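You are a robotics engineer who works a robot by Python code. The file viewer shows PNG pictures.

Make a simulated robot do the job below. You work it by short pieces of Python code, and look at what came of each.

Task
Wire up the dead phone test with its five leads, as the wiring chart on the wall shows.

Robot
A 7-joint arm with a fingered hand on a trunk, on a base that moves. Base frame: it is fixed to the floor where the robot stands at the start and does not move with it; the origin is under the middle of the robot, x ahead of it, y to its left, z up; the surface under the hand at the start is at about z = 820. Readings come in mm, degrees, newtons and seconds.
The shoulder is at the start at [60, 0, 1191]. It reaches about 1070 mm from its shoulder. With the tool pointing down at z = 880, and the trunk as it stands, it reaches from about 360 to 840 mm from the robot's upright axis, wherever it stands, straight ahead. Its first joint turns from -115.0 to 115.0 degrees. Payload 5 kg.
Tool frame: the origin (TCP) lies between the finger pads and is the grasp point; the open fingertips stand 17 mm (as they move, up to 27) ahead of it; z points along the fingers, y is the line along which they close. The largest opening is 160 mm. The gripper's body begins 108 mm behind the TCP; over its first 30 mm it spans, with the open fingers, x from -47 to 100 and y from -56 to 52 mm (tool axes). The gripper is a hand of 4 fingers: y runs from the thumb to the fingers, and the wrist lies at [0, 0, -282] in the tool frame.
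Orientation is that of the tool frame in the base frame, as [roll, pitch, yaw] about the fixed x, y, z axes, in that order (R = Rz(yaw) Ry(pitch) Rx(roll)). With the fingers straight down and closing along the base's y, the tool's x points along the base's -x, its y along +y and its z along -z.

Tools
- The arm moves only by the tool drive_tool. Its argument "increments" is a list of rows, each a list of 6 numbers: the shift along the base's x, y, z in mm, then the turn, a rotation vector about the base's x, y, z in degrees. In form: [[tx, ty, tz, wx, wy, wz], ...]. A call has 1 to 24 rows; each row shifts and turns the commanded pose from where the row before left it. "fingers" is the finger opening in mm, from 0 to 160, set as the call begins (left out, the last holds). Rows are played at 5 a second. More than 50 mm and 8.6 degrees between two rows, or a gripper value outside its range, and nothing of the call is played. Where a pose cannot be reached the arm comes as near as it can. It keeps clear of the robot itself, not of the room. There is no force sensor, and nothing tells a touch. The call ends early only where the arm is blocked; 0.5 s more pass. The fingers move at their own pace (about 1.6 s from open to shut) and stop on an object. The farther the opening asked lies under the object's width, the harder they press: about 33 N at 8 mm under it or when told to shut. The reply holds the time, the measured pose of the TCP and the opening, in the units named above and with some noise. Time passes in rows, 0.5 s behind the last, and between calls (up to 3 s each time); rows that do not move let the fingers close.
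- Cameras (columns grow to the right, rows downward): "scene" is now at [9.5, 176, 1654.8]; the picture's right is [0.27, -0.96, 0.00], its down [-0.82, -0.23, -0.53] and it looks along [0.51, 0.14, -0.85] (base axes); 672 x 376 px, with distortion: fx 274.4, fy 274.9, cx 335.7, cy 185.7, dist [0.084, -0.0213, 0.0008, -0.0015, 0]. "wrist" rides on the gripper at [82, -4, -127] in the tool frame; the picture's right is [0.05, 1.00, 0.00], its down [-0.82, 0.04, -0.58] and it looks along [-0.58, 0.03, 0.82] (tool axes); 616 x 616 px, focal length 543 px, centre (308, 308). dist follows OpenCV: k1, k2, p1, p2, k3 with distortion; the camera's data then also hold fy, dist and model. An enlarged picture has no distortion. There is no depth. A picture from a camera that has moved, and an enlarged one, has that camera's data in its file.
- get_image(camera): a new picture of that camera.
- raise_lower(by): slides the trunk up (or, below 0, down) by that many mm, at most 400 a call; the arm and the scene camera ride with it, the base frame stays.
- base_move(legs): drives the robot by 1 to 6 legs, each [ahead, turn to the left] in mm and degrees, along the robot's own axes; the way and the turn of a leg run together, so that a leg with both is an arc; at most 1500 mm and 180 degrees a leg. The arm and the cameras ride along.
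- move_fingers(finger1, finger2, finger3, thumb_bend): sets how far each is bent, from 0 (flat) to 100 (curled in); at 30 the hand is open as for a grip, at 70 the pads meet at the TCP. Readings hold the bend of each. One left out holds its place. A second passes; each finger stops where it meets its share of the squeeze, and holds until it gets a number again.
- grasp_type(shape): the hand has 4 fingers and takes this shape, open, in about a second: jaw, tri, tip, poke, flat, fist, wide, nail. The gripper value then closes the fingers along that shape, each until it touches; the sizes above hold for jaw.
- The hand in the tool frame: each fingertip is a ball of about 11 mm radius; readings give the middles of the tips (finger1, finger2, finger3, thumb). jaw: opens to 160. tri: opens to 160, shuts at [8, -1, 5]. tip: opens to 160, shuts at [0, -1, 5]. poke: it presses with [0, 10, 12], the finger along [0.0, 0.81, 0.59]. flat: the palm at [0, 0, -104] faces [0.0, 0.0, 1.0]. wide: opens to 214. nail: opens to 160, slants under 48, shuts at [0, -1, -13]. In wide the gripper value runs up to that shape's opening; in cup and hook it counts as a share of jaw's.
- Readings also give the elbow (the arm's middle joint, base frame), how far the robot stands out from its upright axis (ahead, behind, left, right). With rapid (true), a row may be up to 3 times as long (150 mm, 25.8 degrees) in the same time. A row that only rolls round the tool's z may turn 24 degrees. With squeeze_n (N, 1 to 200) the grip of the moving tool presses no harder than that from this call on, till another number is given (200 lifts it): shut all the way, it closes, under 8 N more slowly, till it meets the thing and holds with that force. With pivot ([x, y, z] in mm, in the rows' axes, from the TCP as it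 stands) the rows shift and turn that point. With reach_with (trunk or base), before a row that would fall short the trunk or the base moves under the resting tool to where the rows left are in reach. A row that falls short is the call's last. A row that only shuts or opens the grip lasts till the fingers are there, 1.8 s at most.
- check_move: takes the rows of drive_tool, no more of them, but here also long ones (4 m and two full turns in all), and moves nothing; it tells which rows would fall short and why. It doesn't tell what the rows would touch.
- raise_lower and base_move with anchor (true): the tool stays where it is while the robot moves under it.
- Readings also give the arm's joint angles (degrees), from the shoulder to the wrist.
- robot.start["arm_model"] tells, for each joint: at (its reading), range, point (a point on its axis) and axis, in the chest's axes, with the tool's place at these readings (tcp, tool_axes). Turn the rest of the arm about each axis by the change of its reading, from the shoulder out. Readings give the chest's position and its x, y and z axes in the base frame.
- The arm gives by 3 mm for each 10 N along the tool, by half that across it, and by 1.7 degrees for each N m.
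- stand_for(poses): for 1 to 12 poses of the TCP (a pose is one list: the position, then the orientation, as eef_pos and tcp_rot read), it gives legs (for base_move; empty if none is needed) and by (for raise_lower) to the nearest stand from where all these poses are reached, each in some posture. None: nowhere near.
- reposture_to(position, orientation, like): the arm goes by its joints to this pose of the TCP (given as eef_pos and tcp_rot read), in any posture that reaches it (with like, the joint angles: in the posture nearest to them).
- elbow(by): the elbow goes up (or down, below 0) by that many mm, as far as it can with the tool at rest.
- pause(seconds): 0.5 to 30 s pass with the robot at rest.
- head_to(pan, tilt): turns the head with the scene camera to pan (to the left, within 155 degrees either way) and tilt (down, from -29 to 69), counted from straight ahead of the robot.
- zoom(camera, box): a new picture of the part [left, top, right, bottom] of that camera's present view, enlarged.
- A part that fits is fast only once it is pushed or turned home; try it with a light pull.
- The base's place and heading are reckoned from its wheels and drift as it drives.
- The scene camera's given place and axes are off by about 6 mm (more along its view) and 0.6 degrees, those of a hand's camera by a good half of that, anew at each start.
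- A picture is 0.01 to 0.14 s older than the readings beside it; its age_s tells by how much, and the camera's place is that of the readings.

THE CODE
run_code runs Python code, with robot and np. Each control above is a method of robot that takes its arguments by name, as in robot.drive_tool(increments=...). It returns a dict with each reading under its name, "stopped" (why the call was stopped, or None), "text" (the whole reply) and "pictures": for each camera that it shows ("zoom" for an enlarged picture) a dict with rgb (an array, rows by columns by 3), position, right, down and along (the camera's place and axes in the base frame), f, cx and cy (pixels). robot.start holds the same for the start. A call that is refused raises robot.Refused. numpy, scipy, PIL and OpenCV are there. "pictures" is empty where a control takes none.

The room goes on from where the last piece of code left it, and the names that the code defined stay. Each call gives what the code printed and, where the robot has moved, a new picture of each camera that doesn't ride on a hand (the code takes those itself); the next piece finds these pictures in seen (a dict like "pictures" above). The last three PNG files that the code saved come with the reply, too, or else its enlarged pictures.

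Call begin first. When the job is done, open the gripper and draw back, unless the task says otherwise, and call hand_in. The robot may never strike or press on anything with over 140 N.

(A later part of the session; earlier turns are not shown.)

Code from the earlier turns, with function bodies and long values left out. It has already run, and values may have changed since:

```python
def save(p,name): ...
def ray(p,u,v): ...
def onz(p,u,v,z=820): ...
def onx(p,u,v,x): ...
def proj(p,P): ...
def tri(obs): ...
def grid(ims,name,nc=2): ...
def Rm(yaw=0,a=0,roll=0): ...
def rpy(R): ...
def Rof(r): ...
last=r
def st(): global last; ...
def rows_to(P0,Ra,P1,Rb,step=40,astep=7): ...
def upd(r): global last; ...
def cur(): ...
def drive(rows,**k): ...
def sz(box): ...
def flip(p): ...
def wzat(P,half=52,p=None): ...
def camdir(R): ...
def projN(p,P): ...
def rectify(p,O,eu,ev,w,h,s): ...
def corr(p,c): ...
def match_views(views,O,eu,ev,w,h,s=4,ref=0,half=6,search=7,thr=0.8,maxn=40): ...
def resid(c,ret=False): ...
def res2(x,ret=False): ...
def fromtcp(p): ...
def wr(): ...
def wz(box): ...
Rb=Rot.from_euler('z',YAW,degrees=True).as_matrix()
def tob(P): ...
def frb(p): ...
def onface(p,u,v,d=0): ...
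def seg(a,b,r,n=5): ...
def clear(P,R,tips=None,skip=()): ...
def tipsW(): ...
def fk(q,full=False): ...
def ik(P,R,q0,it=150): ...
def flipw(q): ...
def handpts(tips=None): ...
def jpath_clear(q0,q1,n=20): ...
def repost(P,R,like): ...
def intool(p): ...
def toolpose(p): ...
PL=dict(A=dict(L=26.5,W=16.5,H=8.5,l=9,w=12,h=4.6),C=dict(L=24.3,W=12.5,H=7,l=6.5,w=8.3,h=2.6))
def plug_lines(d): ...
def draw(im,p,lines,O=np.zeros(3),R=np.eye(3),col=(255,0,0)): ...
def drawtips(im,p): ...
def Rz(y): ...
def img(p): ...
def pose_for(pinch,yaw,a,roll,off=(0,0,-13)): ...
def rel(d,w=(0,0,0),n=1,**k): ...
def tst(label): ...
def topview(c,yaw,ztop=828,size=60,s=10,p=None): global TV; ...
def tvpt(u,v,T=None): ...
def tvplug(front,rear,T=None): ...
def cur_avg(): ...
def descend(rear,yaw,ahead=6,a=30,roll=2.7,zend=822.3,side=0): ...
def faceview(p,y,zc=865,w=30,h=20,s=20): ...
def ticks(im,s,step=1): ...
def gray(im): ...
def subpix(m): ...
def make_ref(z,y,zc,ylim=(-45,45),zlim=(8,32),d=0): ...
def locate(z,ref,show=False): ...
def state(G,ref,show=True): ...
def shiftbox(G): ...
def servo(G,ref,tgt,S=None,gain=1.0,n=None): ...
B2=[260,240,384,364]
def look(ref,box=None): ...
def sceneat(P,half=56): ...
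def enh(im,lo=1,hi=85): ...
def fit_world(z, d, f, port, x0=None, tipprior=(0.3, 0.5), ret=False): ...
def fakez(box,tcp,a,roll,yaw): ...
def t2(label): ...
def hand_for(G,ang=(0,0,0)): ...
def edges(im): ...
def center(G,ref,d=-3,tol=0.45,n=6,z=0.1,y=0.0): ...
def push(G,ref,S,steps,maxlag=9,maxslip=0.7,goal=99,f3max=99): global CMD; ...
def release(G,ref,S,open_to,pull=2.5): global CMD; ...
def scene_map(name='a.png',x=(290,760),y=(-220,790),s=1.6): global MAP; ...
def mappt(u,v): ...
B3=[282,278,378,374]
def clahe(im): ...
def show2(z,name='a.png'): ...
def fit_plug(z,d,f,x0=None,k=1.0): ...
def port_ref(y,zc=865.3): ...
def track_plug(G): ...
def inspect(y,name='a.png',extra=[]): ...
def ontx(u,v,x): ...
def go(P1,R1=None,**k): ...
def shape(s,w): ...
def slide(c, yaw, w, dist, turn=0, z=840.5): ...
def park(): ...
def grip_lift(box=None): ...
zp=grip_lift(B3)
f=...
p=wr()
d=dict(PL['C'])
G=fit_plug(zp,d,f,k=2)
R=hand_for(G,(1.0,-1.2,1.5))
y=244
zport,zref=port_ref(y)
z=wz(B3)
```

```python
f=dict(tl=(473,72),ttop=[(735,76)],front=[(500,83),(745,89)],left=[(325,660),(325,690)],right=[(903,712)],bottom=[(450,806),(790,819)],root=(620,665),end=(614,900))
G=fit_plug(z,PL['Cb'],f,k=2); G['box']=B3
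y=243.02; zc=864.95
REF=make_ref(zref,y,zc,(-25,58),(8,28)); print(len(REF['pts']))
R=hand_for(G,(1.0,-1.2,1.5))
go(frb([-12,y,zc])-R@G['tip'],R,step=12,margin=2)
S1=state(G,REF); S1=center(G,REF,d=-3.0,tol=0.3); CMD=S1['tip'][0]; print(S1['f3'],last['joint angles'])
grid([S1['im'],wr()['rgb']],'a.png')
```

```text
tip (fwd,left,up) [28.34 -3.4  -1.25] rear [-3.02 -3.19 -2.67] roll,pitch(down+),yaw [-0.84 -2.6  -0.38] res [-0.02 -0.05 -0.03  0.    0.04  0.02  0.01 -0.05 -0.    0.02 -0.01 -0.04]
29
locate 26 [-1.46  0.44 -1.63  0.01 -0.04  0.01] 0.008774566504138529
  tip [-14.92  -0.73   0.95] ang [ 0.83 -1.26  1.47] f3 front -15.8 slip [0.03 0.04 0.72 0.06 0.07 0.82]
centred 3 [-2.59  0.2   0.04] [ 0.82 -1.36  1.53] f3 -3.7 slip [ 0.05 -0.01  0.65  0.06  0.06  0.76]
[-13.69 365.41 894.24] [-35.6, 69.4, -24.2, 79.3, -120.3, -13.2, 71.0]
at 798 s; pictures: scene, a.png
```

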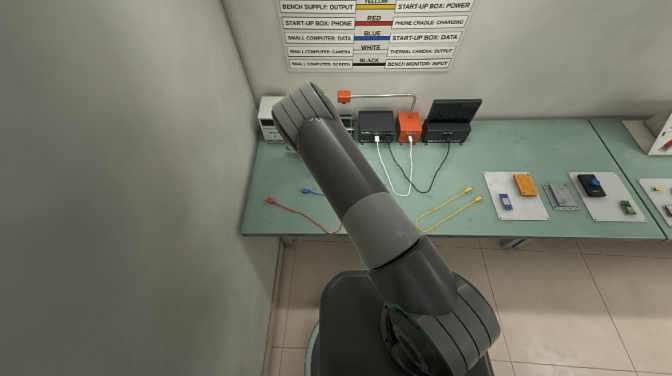

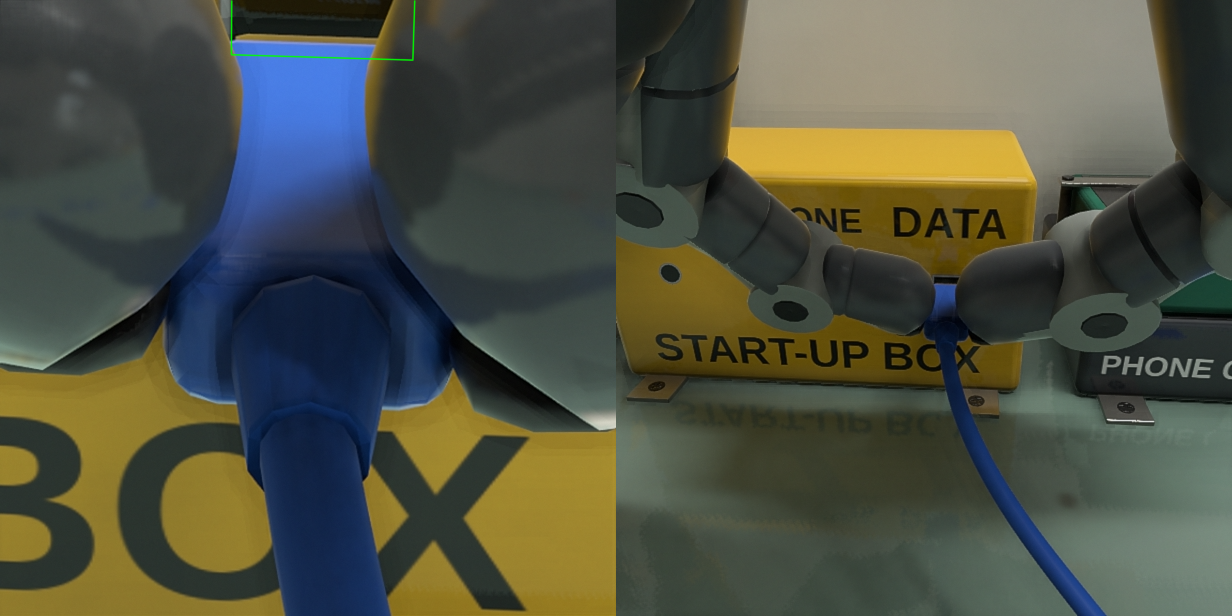

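```python
upd(robot.move_fingers(finger3=0)); print(last['fingertips'],last['bend'])
P,R0_=cur(); tip=P+R0_@G['tip']; R=hand_for(G,(3.8,-2.0,3.2))
go(tip-Rb@[2,0,0]-R@G['tip'],R,margin=0)
S1=center(G,REF,d=-2.0,tol=0.3); CMD=S1['tip'][0]; print(S1['f3'])
S1,ims=push(G,REF,S1,[2,2,2,2,2,2,2,2],maxlag=7,goal=9,f3max=4)
zz=wz([250,220,400,370])
grid([ims[0],ims[min(2,len(ims)-1)],ims[-1],zz['rgb']],'a.png',2); print(S1['f3'])
```

```text
[[30.0, 124.9, -16.1], [0.4, 10.7, -11.4], [-30.7, 126.3, -16.5], [-0.9, -16.0, -13.2]] [1.0, 74.0, 0.0, 59.0]
centred 4 [-2.   -0.29  0.04] [ 3.66 -1.78  3.14] f3 -9.7 slip [ 0.04 -0.    0.59  0.09  0.14  0.74]
[-19.67 368.73 906.09]
tip [-0.17 -0.16 -0.08] ang [ 3.71 -1.95  3.21] lag 0.2 f3 -8.1 slip [ 0.08 -0.01  0.64  0.09  0.13  0.78]
tip [ 0.73 -0.25 -0.03] ang [ 3.7  -1.8   3.18] lag 1.3 f3 -7.0 slip [0.03 0.02 0.63 0.09 0.14 0.8 ]
tip [ 1.56 -0.22  0.31] ang [ 3.69 -1.71  3.12] lag 2.4 f3 -6.0 slip [0.06 0.07 0.57 0.09 0.11 0.79]
tip [ 2.67 -0.1  -0.05] ang [ 3.74 -1.74  3.2 ] lag 3.3 f3 -5.1 slip [ 0.   -0.08  0.62  0.08  0.14  0.78]
tip [ 2.97  0.02 -0.18] ang [ 3.73 -1.72  3.21] lag 5.0 f3 -4.8 slip [-0.03 -0.14  0.66  0.03  0.15  0.79]
tip [ 3.57  0.03 -0.22] ang [ 3.65 -1.54  3.26] lag 6.4 f3 -4.2 slip [-0.06 -0.05  0.66 -0.02  0.12  0.79]
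tip [ 6.71  0.12 -0.34] ang [ 3.63 -1.71  3.25] lag 5.3 f3 -1.1 slip [-0.08 -0.04  0.64 -0.04  0.13  0.77]
tip [ 6.85  0.14 -0.4 ] ang [ 3.66 -1.65  3.21] lag 7.1 f3 -0.9 slip [-0.12 -0.07  0.62 -0.1   0.12  0.75]
[-10.89 369.14 905.69]
at 807 s; pictures: scene, a.png
```

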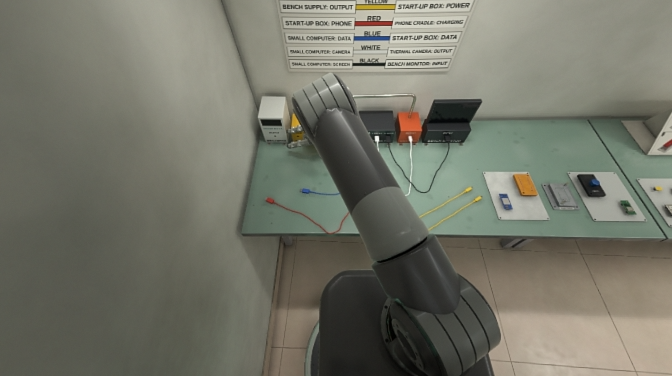

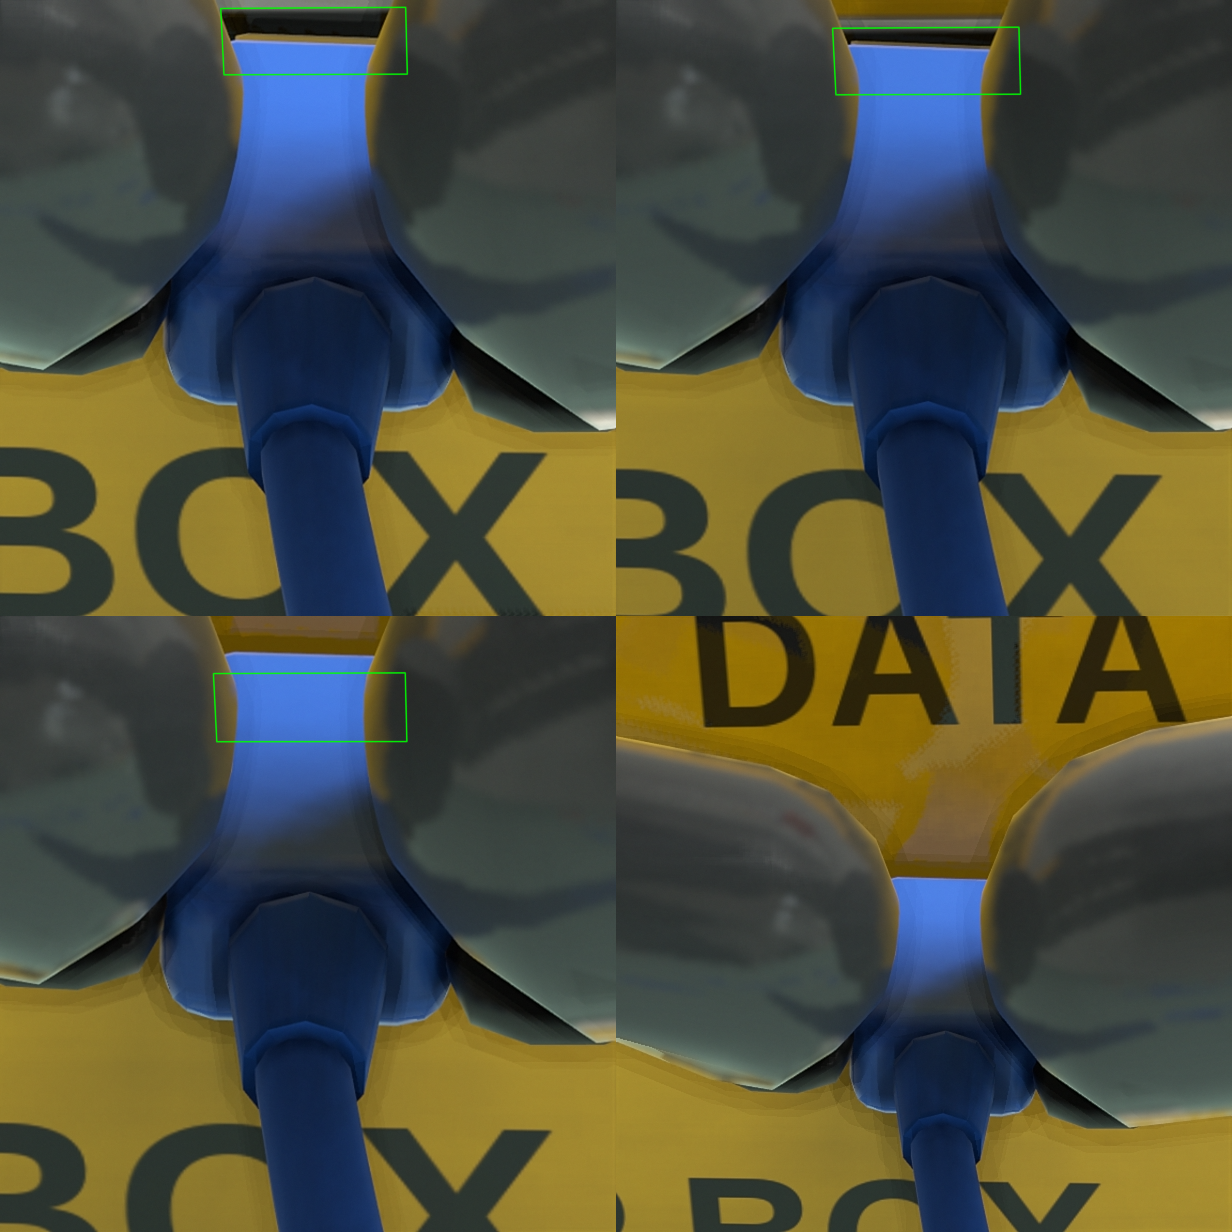

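```python
z1,p=release(G,REF,S1,open_to=20,pull=2)
z2=inspect(y,'a.png',[z1['rgb'],p['rgb']])
```

```text
pulled: tip [6.72 0.15 0.08] slip [-0.05  0.14  0.63 -0.04  0.15  0.78]
rest: tip [6.69 0.1  0.2 ]
nail 19.9 [[30.3, 124.6, -15.0], [-0.3, 20.1, -11.9], [-30.7, 126.3, -16.5], [-0.4, -23.3, -13.2]]
at 814 s; pictures: scene, a.png
```

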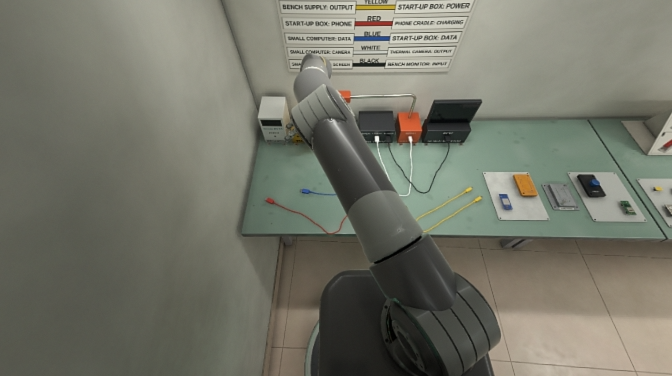

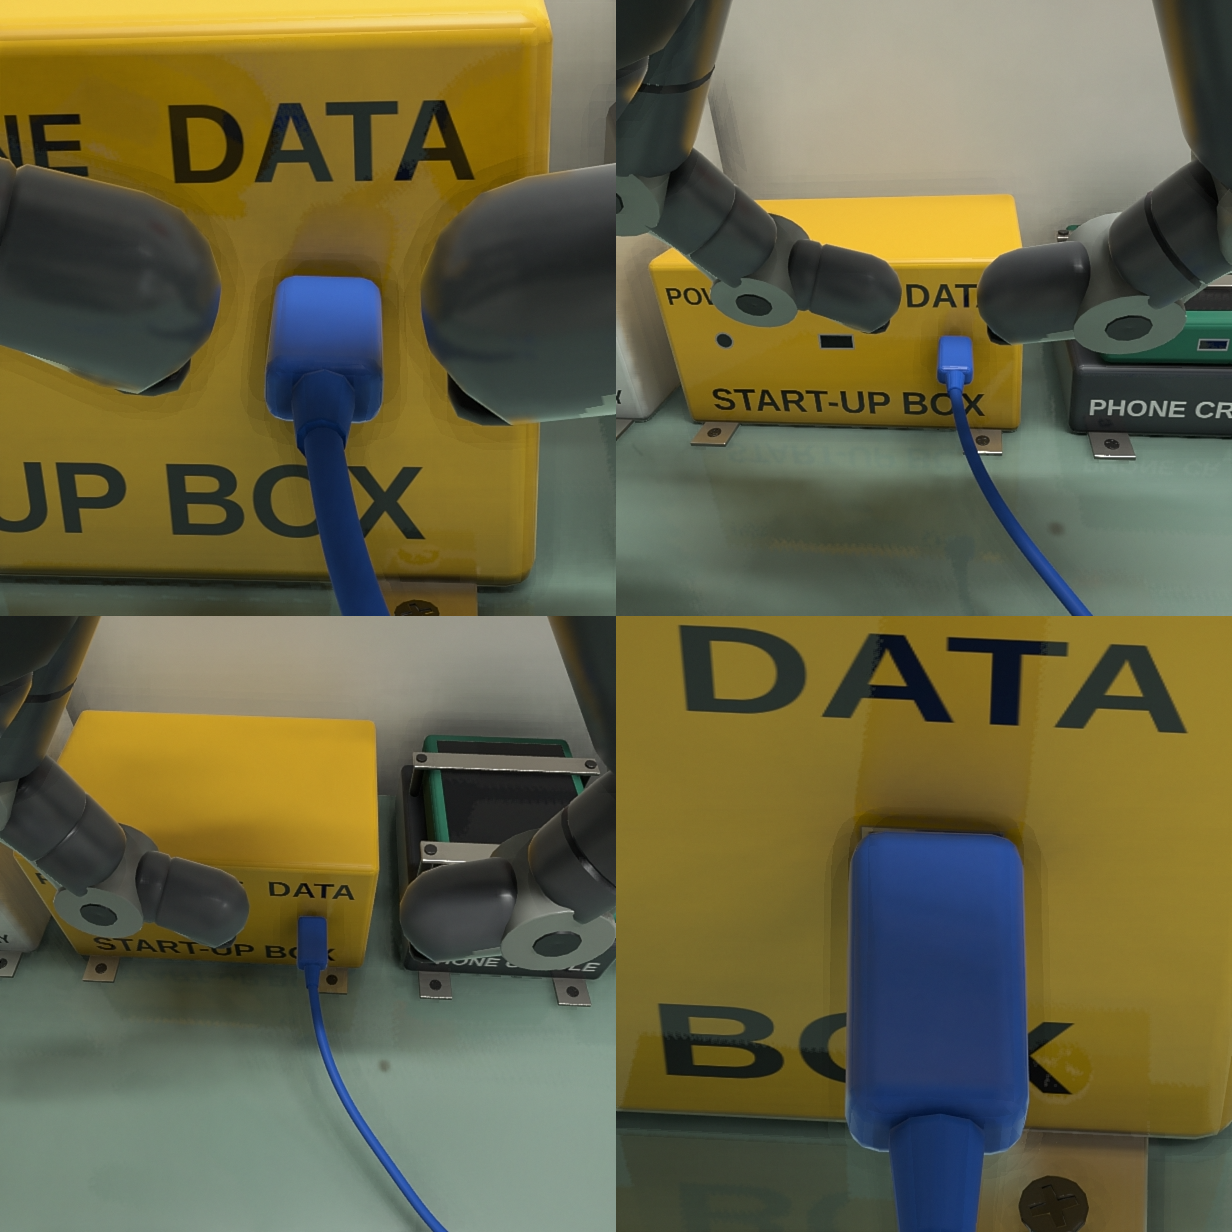

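```python
park(); scene_map('a.png')
```

```text
[14.0, 52.0, -45.2, 81.3, -120.2, -74.5, 73.7] [261.9, 172.8, 1510.7]
at 819 s; pictures: scene, a.png
```

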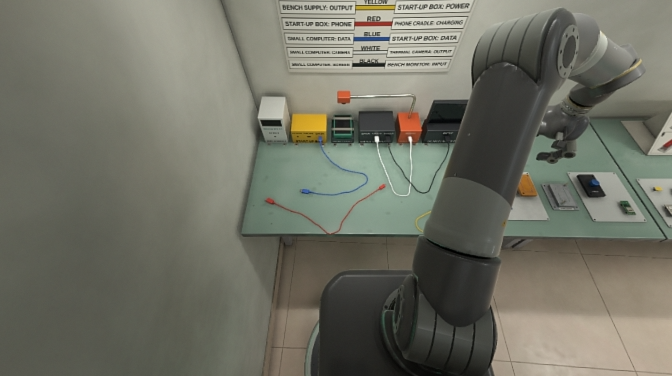

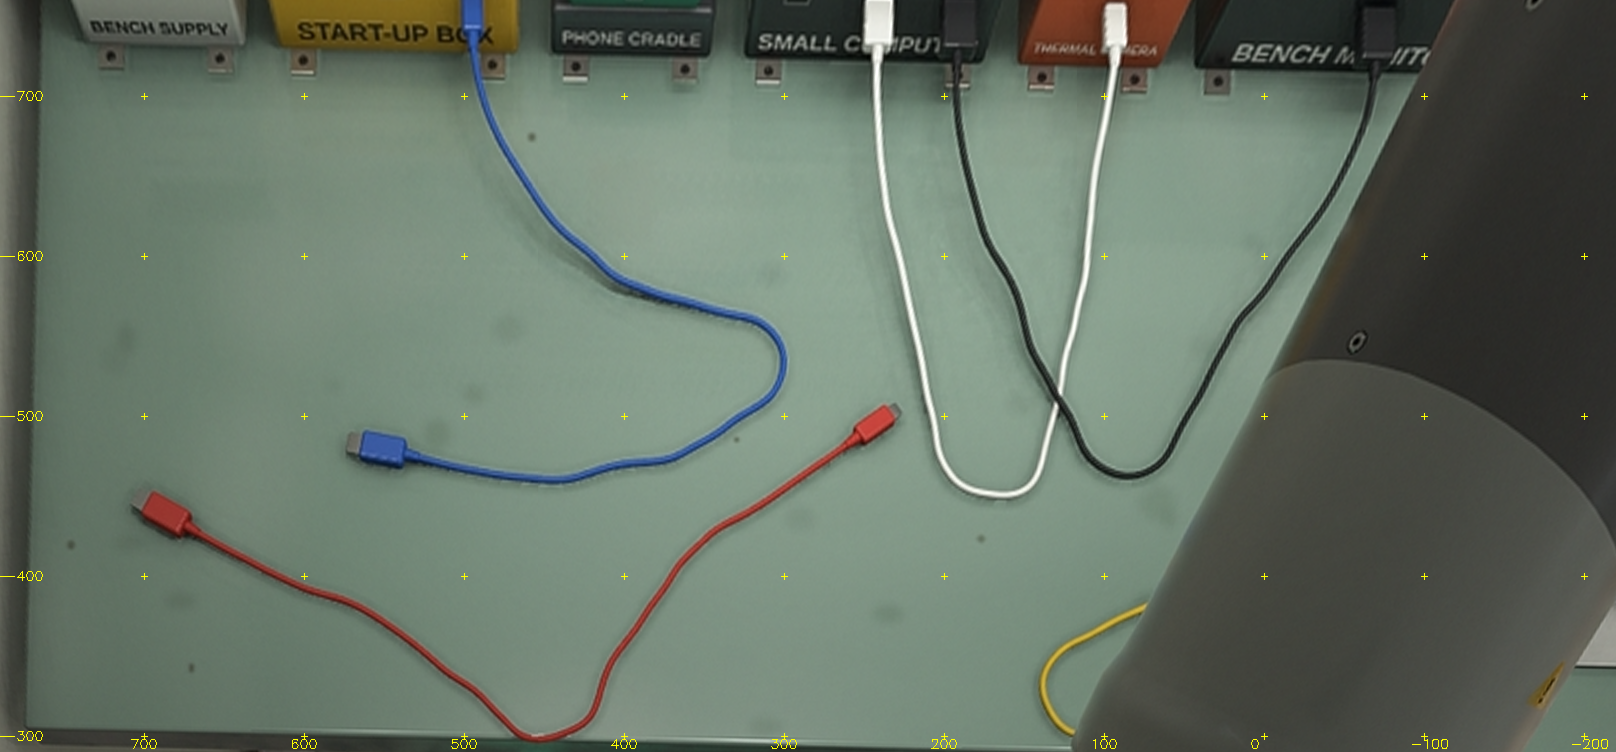

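```python
go([450,200,1060],Rm(20,0))
go([480,480,1000],Rm(83,0)); print(last['joint angles'],last['elbow'])
c=np.array([472,551.]); yw=83
Q=c+(Rz(yw)@[25,0,0])[:2]
go([Q[0],Q[1],882],Rm(yw,0),fingers=27); print(last['joint angles'],last['elbow'])
p=wr(); im=topview(c,yw,829,60,10,p); grid([im,p['rgb']],'a.png',2)
```

```text
[-40.1, 42.8, -23.7, 101.3, -142.8, -47.7, 21.6] [196.8, 452.3, 1555.7]
[-45.2, 59.2, -20.0, 90.6, -138.7, -41.7, 25.5] [224.6, 517.4, 1462.0]
at 826 s; pictures: scene, a.png
```

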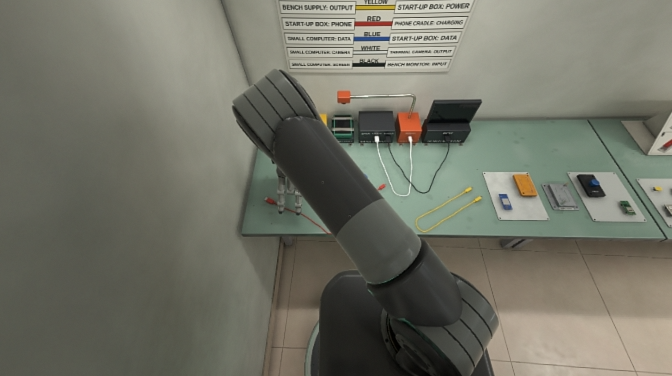

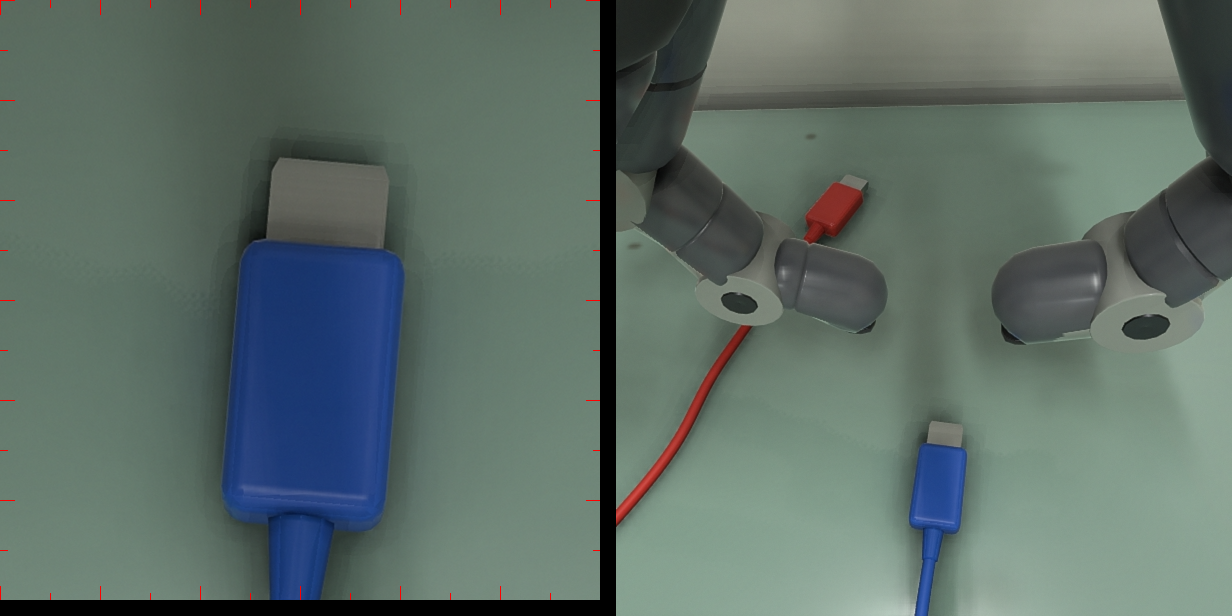

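```python
rear,yaw=tvplug((323,244),(304,506))
descend(rear,yaw,ahead=8,a=27,roll=2.4,zend=820.8)
zp=grip_lift(B2); show2(zp,'b.png'); print(cur()[0],last['joint angles'])
```

```text
rear [469.89 530.5  829.  ] yaw 78.9 len 26.3
cam [472.34 538.88 835.29] tcp [473.2 538.3 835.7]
down [471.7 538.4 821.7] rot err [ 0.63  0.16 -0.01] [827.92 833.77 853.81 832.39] [-6.9, 63.6, 10.1, 100.1, -112.4, -22.5, -32.2]
6N 10.1 [-0.3, 13.7, -11.1] [0.8, -19.8, -14.2]
full 10.1 [-0.3, 13.7, -11.1] [0.8, -19.8, -14.2]
again 10.1 [-0.3, 13.7, -11.1] [0.8, -19.8, -14.2] [469.9 536.9 821.7]
[[30.7, 126.7, -15.6], [0.1, 14.0, -11.5], [-29.5, 126.2, -16.1], [-0.5, -18.6, -15.4]]
[[31.2, 126.4, -15.4], [-0.7, 13.1, -11.4], [-29.5, 126.2, -16.1], [0.0, -20.4, -14.3]]
[472.4 537.9 854.4] [-7.3, 58.9, 9.6, 103.3, -112.4, -23.4, -30.9]
at 840 s; pictures: scene, a.png, b.png
```

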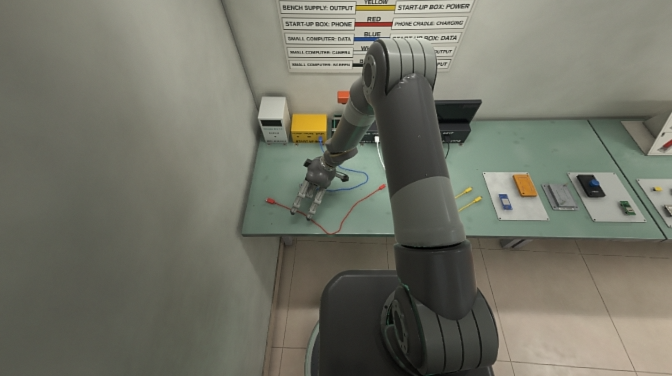

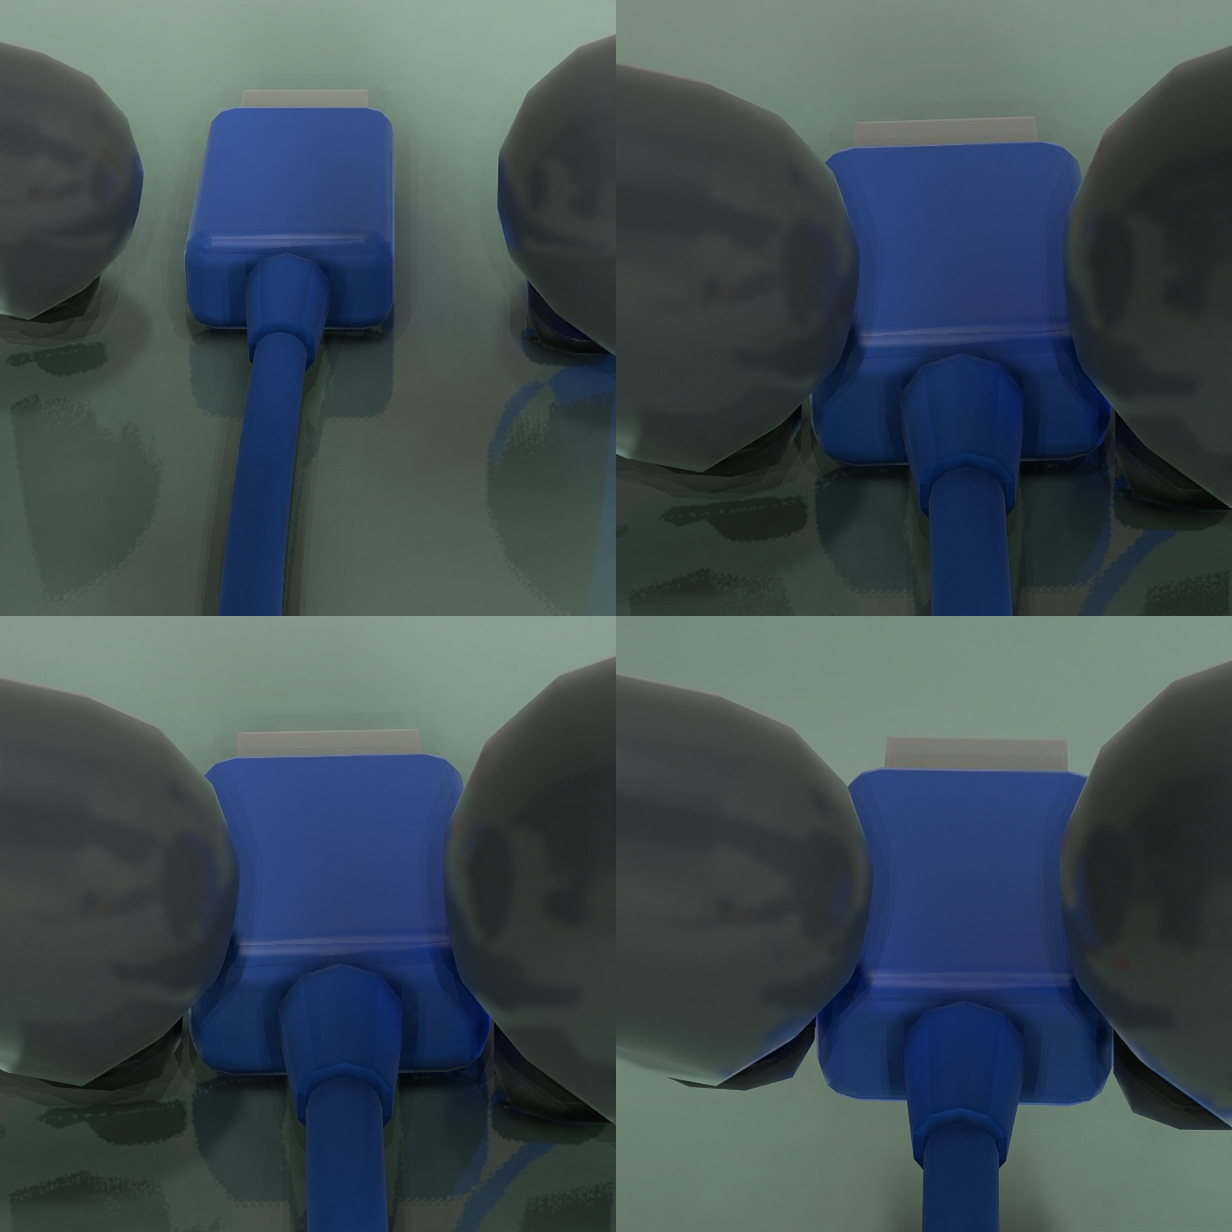

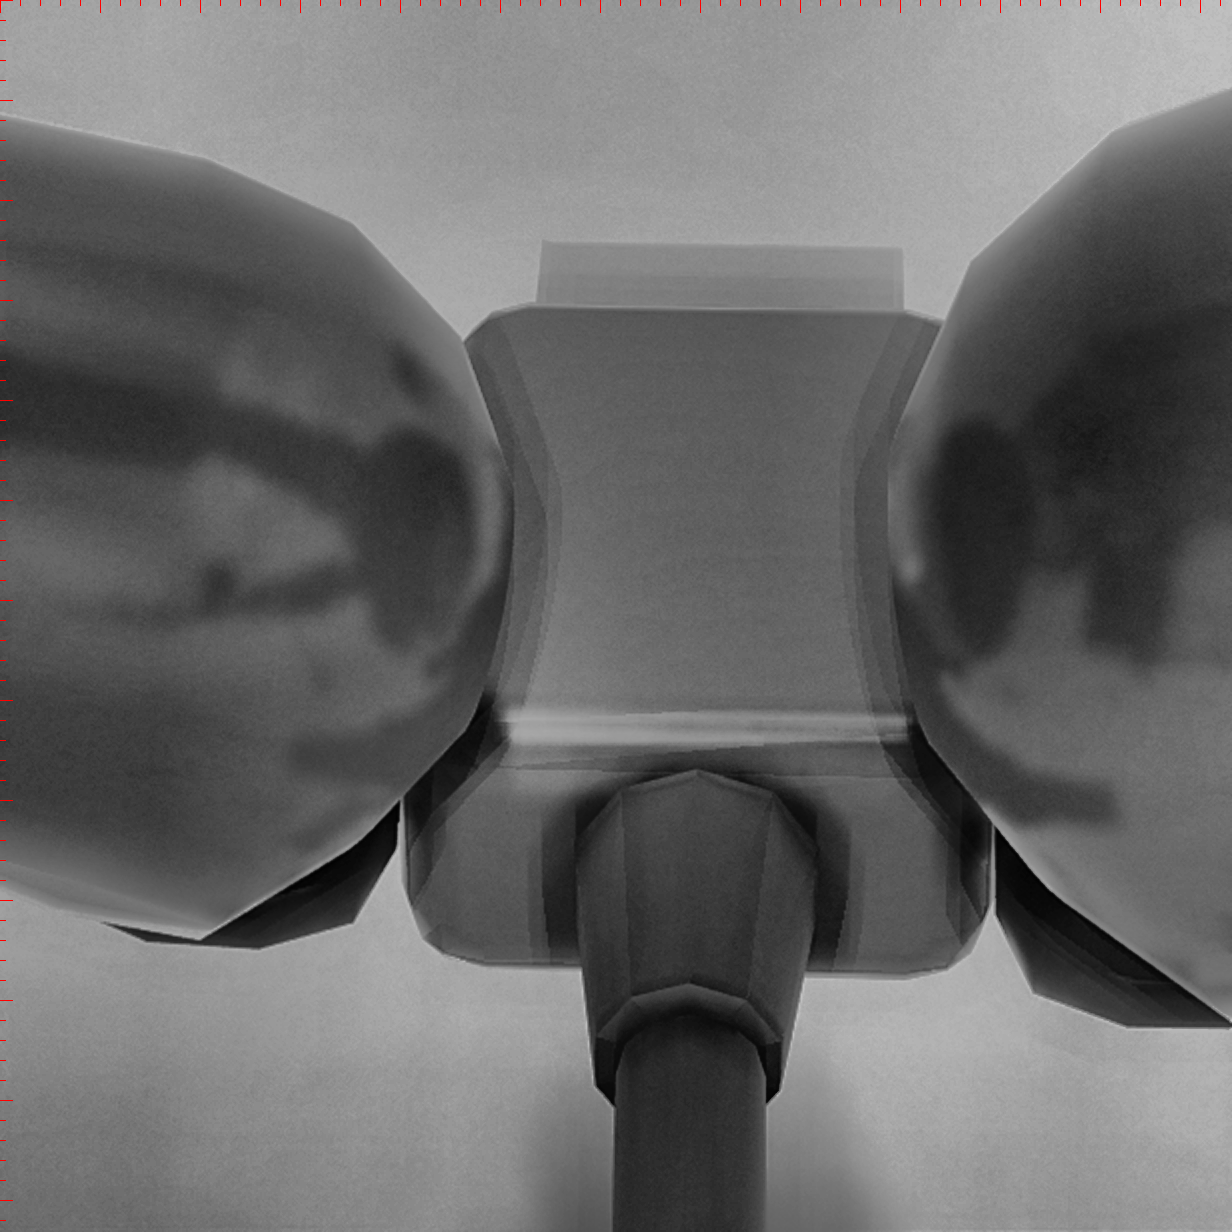

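```python
rel([0,0,-27],n=4); rel([0,0,-6],n=3); print(cur()[0])
drive([[0]*6]*3,fingers=20); print(last['width']); 
P,_=cur(); print(P)
ims=[wz(B2)['rgb']]
drive([[0]*6],fingers=0,squeeze_n=200); upd(robot.pause(seconds=1.5)); print(last['width'],last['fingertips'],cur()[0]); ims.append(wz(B2)['rgb'])
grid(ims,'a.png',2); print(last['text'])
```

```text
[472.  537.2 824. ]
17.4
[471.4 537.2 821.8]
7.8 [[29.1, 122.6, -11.5], [-0.2, 14.5, -11.8], [-29.4, 109.9, -3.6], [0.3, -18.4, -14.2]] [468.7 536.6 824.5]
t: 846.1
eef_pos: [468.7, 536.6, 824.5]
tcp_rot: [176.3, 26.8, -102.7]
width: 7.8
shape: nail
bend: [4.0, 73.0, 15.0, 58.0]
fingertips: [[29.1, 122.6, -11.5], [-0.2, 14.5, -11.8], [-29.4, 109.9, -3.6], [0.3, -18.4, -14.2]]
joint angles: [-7.3, 63.2, 9.5, 100.5, -111.9, -23.1, -32.2]
elbow: [319.0, 326.8, 1434.5]
trunk travel left (down, up): [-905.0, 85.0]
robot x, y, heading: [-101.5, 283.4, -0.8]
stands out: [649.0, 302.0, 345.0, 345.0]
chest position: [-98.0, 284.1, 1296.6]
chest axes: [[0.9998, -0.0198, 0.0006], [0.0198, 0.9998, 0.0002], [-0.0006, -0.0001, 1.0]]
head pan, tilt: [0.1, 58.0]
at 846 s; pictures: scene, a.png
```

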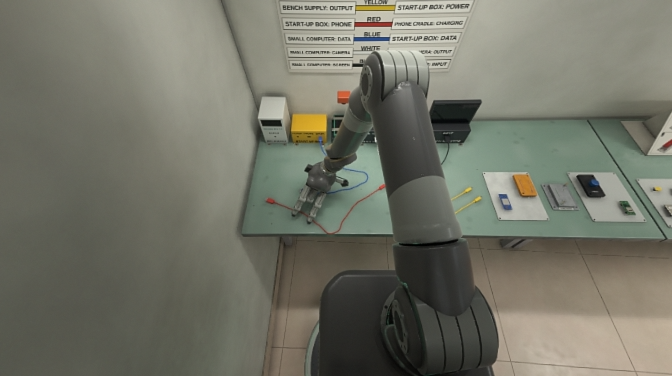

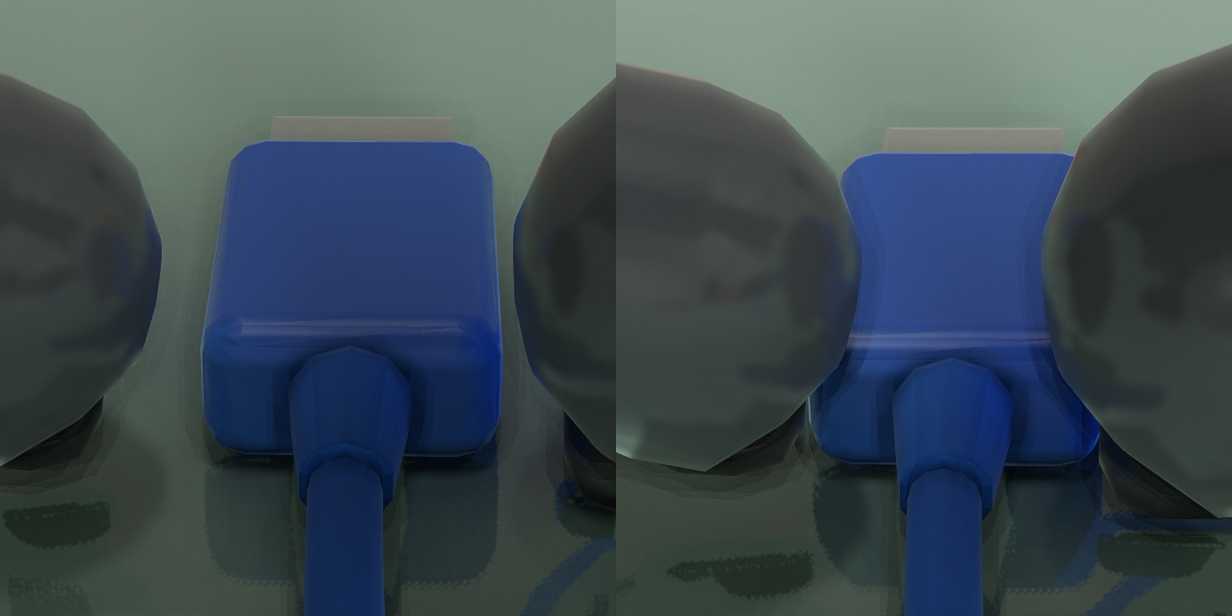

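```python
upd(robot.move_fingers(finger1=0,finger3=0)); upd(robot.pause(seconds=0.5)); i0=wz(B2)['rgb']
rel([0,0,12],n=3); rel([0,0,24],n=3); upd(robot.move_fingers(finger3=0)); print(last['fingertips']); zp=wz(B2)
grid([i0,zp['rgb']],'a.png',2); show2(zp,'b.png')
```

```text
[[29.5, 126.5, -16.2], [-0.5, 14.3, -10.7], [-28.9, 126.1, -16.3], [0.3, -19.7, -13.5]]
at 851 s; pictures: scene, a.png, b.png
```

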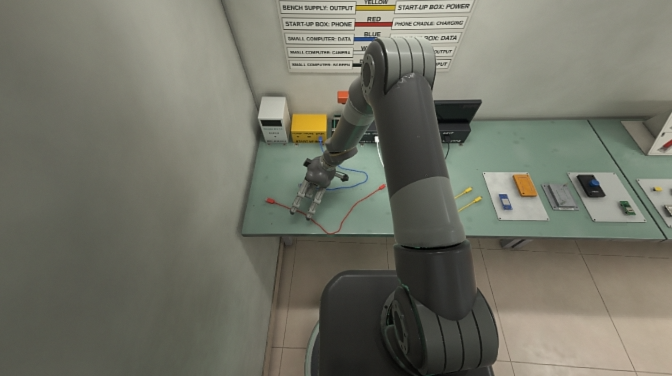

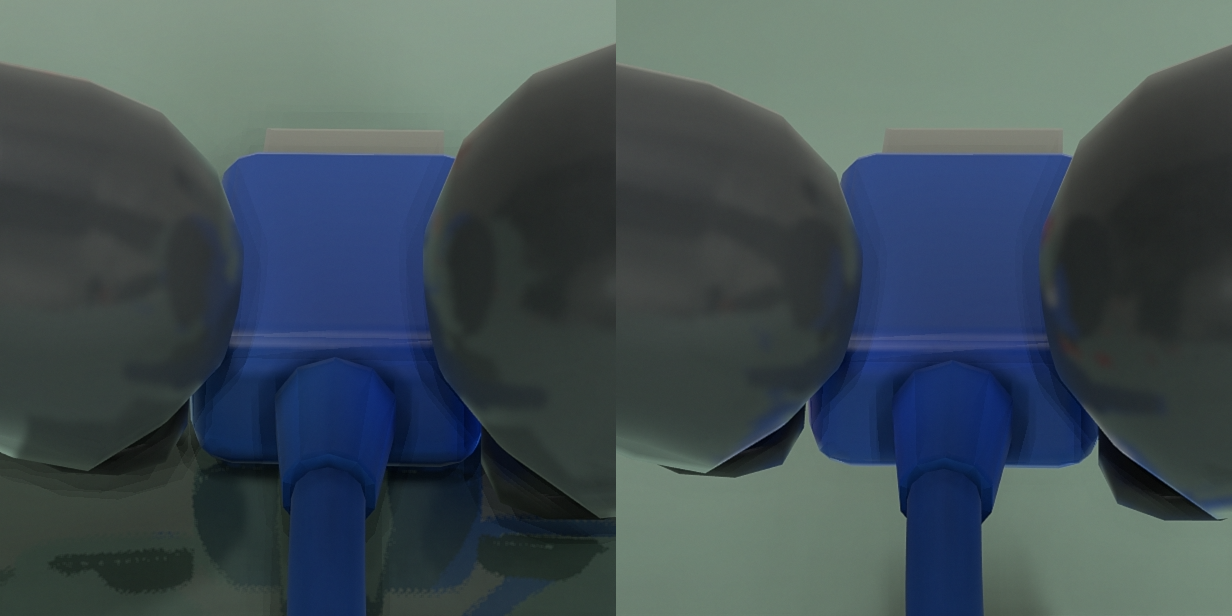

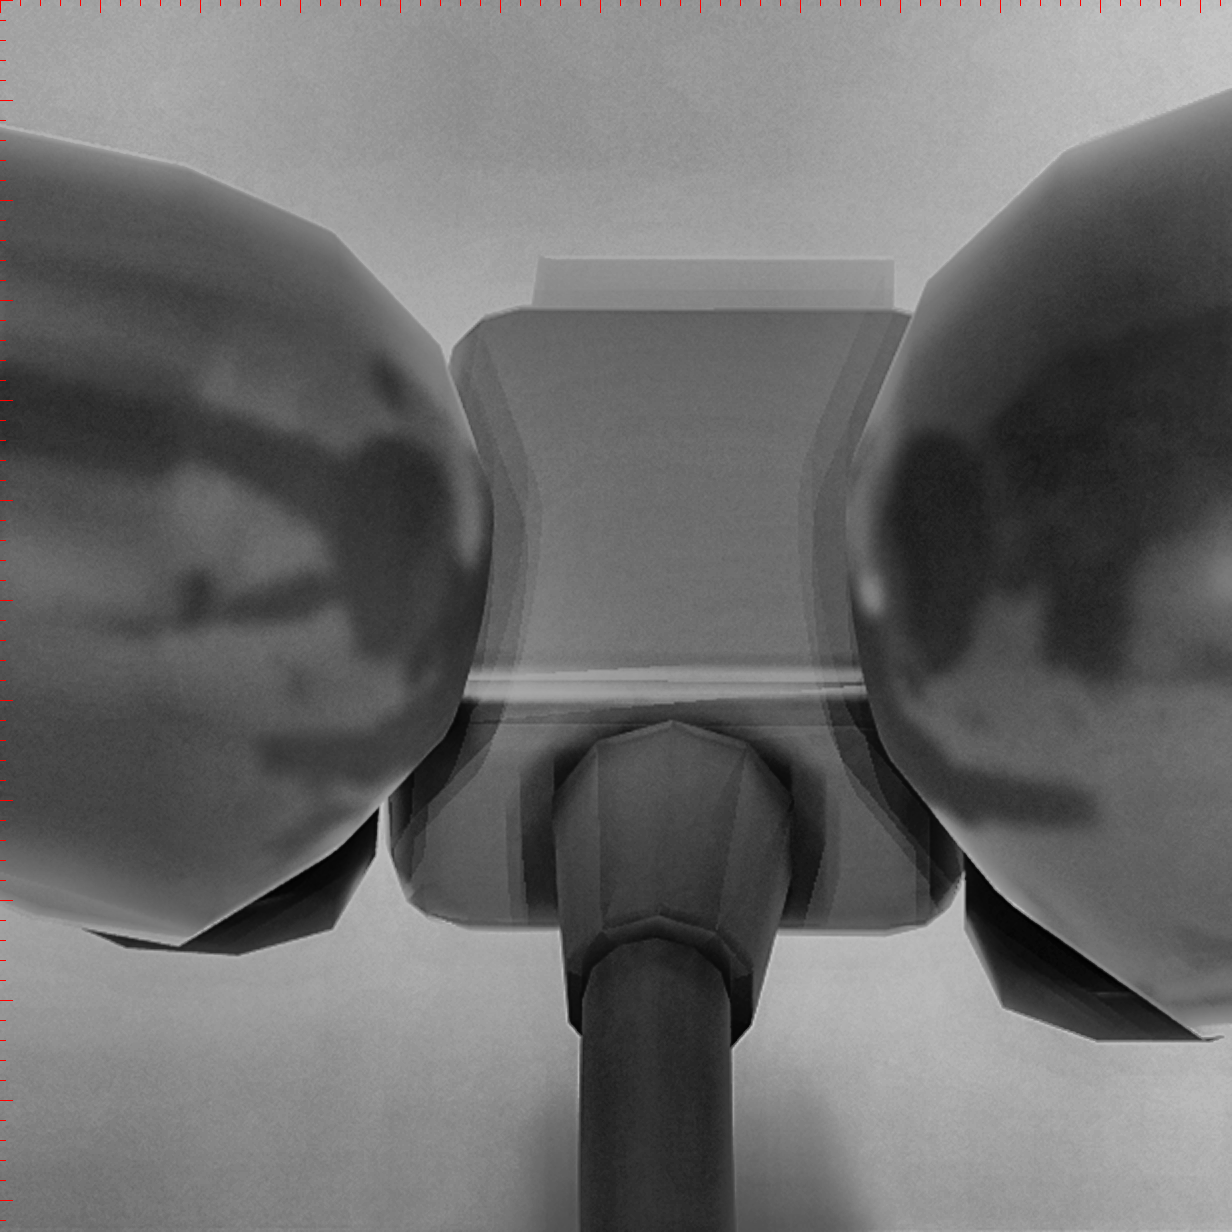

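```python
f=dict(tl=(540,256),tr=(894,258),front=[(540,306),(880,309)],left=[(388,815),(390,850)],right=[(965,868)],bottom=[(490,930),(870,937)],root=(672,805),end=(659,1000))
G=fit_plug(zp,PL['A'],f,k=2); G['box']=B2
go([465,500,940],Rm(65,22,0),step=25,astep=5)
go([450,410,1020],Rm(25,22,0),step=25,astep=5); print(last['joint angles'])
go([500,310,1040],Rm(0,22,0),step=25,astep=5); print(last['joint angles'],last['elbow'],track_plug(G)[0])
R=hand_for(G,(-1.5,-1.0,1.0)); y=48
go(frb([-110,y,950])-R@G['tip'],R,step=25,astep=5)
go(frb([-55,y,857])-R@G['tip'],R,step=20)
print(last['joint angles'],last['elbow'],track_plug(G)[0])
zport,zref=port_ref(y); z=sceneat([520,400,850],120); grid([z['rgb'],wr()['rgb']],'b.png')
```

```text
tip (fwd,left,up) [36.06 -3.56  1.25] rear [-0.13 -2.49 -1.37] roll,pitch(down+),yaw [-2.75 -4.14 -1.7 ] res [ 0.   -0.01 -0.01  0.02 -0.01 -0.01  0.02 -0.   -0.01 -0.01  0.    0.01 -0.03]
[-18.3, 26.5, -6.1, 129.8, -103.6, -9.5, 7.0]
[-32.1, 30.4, -30.9, 124.3, -113.6, -16.0, 41.2] [167.9, 379.6, 1613.2] [-0.02 -0.17  0.79  0.07  0.08  0.73]
[-15.5, 60.9, -17.3, 99.6, -57.1, -16.3, -13.2] [309.1, 361.9, 1452.0] [-0.06 -0.31  0.69  0.04  0.15  0.83]
at 859 s; pictures: scene, a.png, b.png
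```

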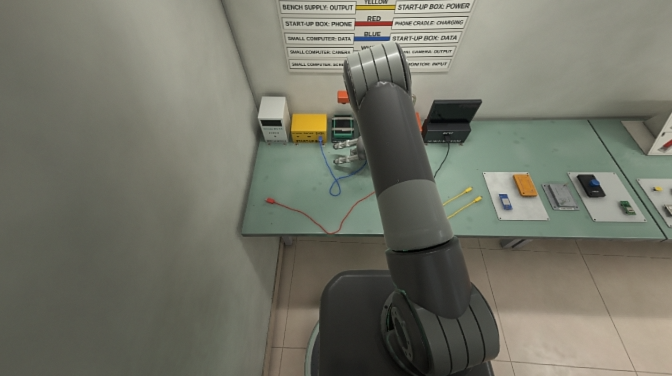

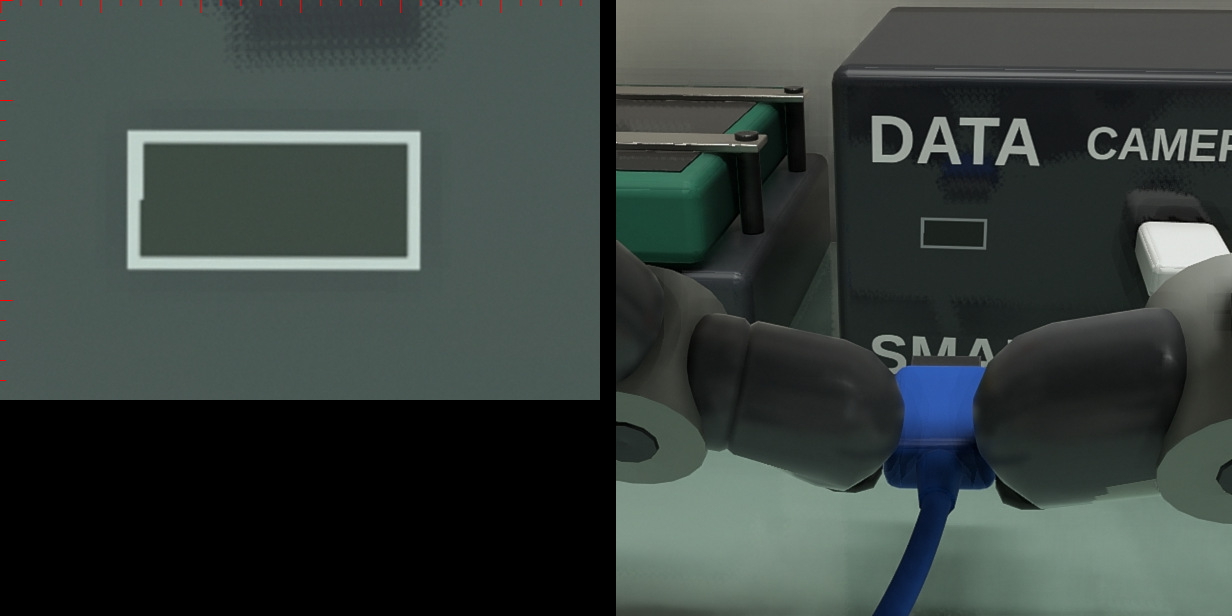

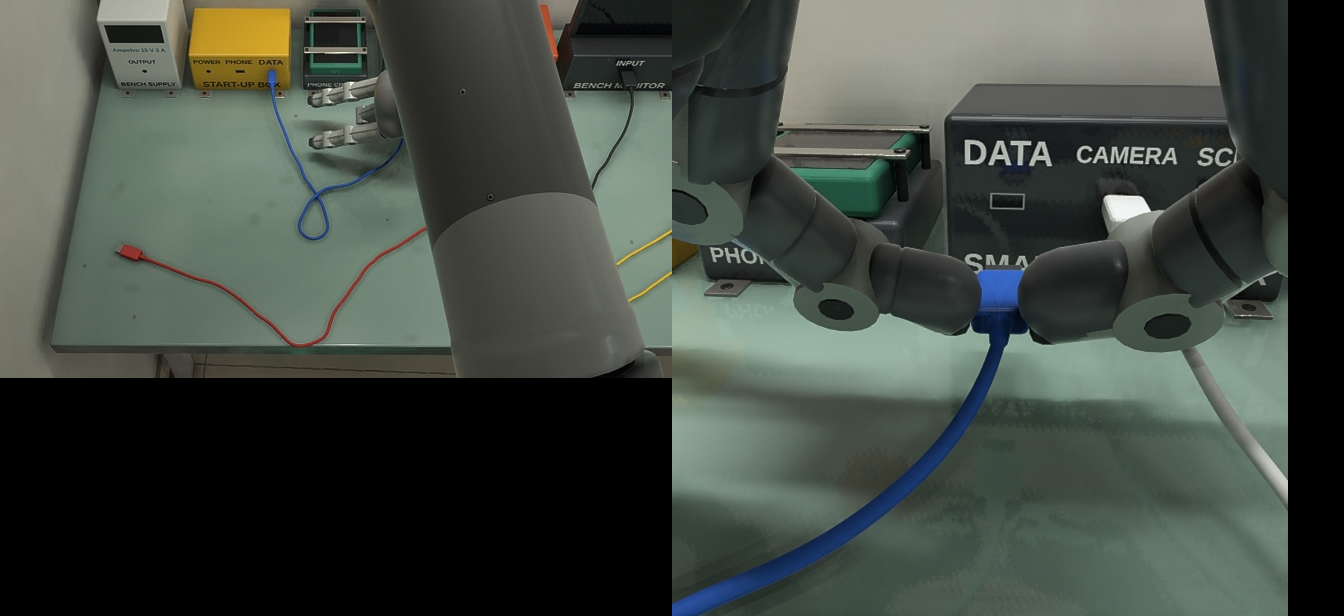

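```python
y=49.3; zc=865.3
REF=make_ref(zref,y,zc,(-45,20),(8,28)); print(len(REF['pts']))
go(frb([-40,y,zc+3])-R@G['tip'],R,step=10,margin=2)
go(frb([-14,y,zc])-R@G['tip'],R,step=10,margin=2)
S1=state(G,REF); z=wz(B2); show2(z,'b.png')
```

```text
22
locate 20 [-0.64 -0.32 -0.26  0.01 -0.03  0.08] 0.007929344060487816
  tip [-14.32   0.95   1.87] ang [-0.89 -0.97  0.71] f3 front -27.5 slip [-0.07 -0.26  0.72  0.02  0.21  0.74]
at 861 s; pictures: scene, b.png
```

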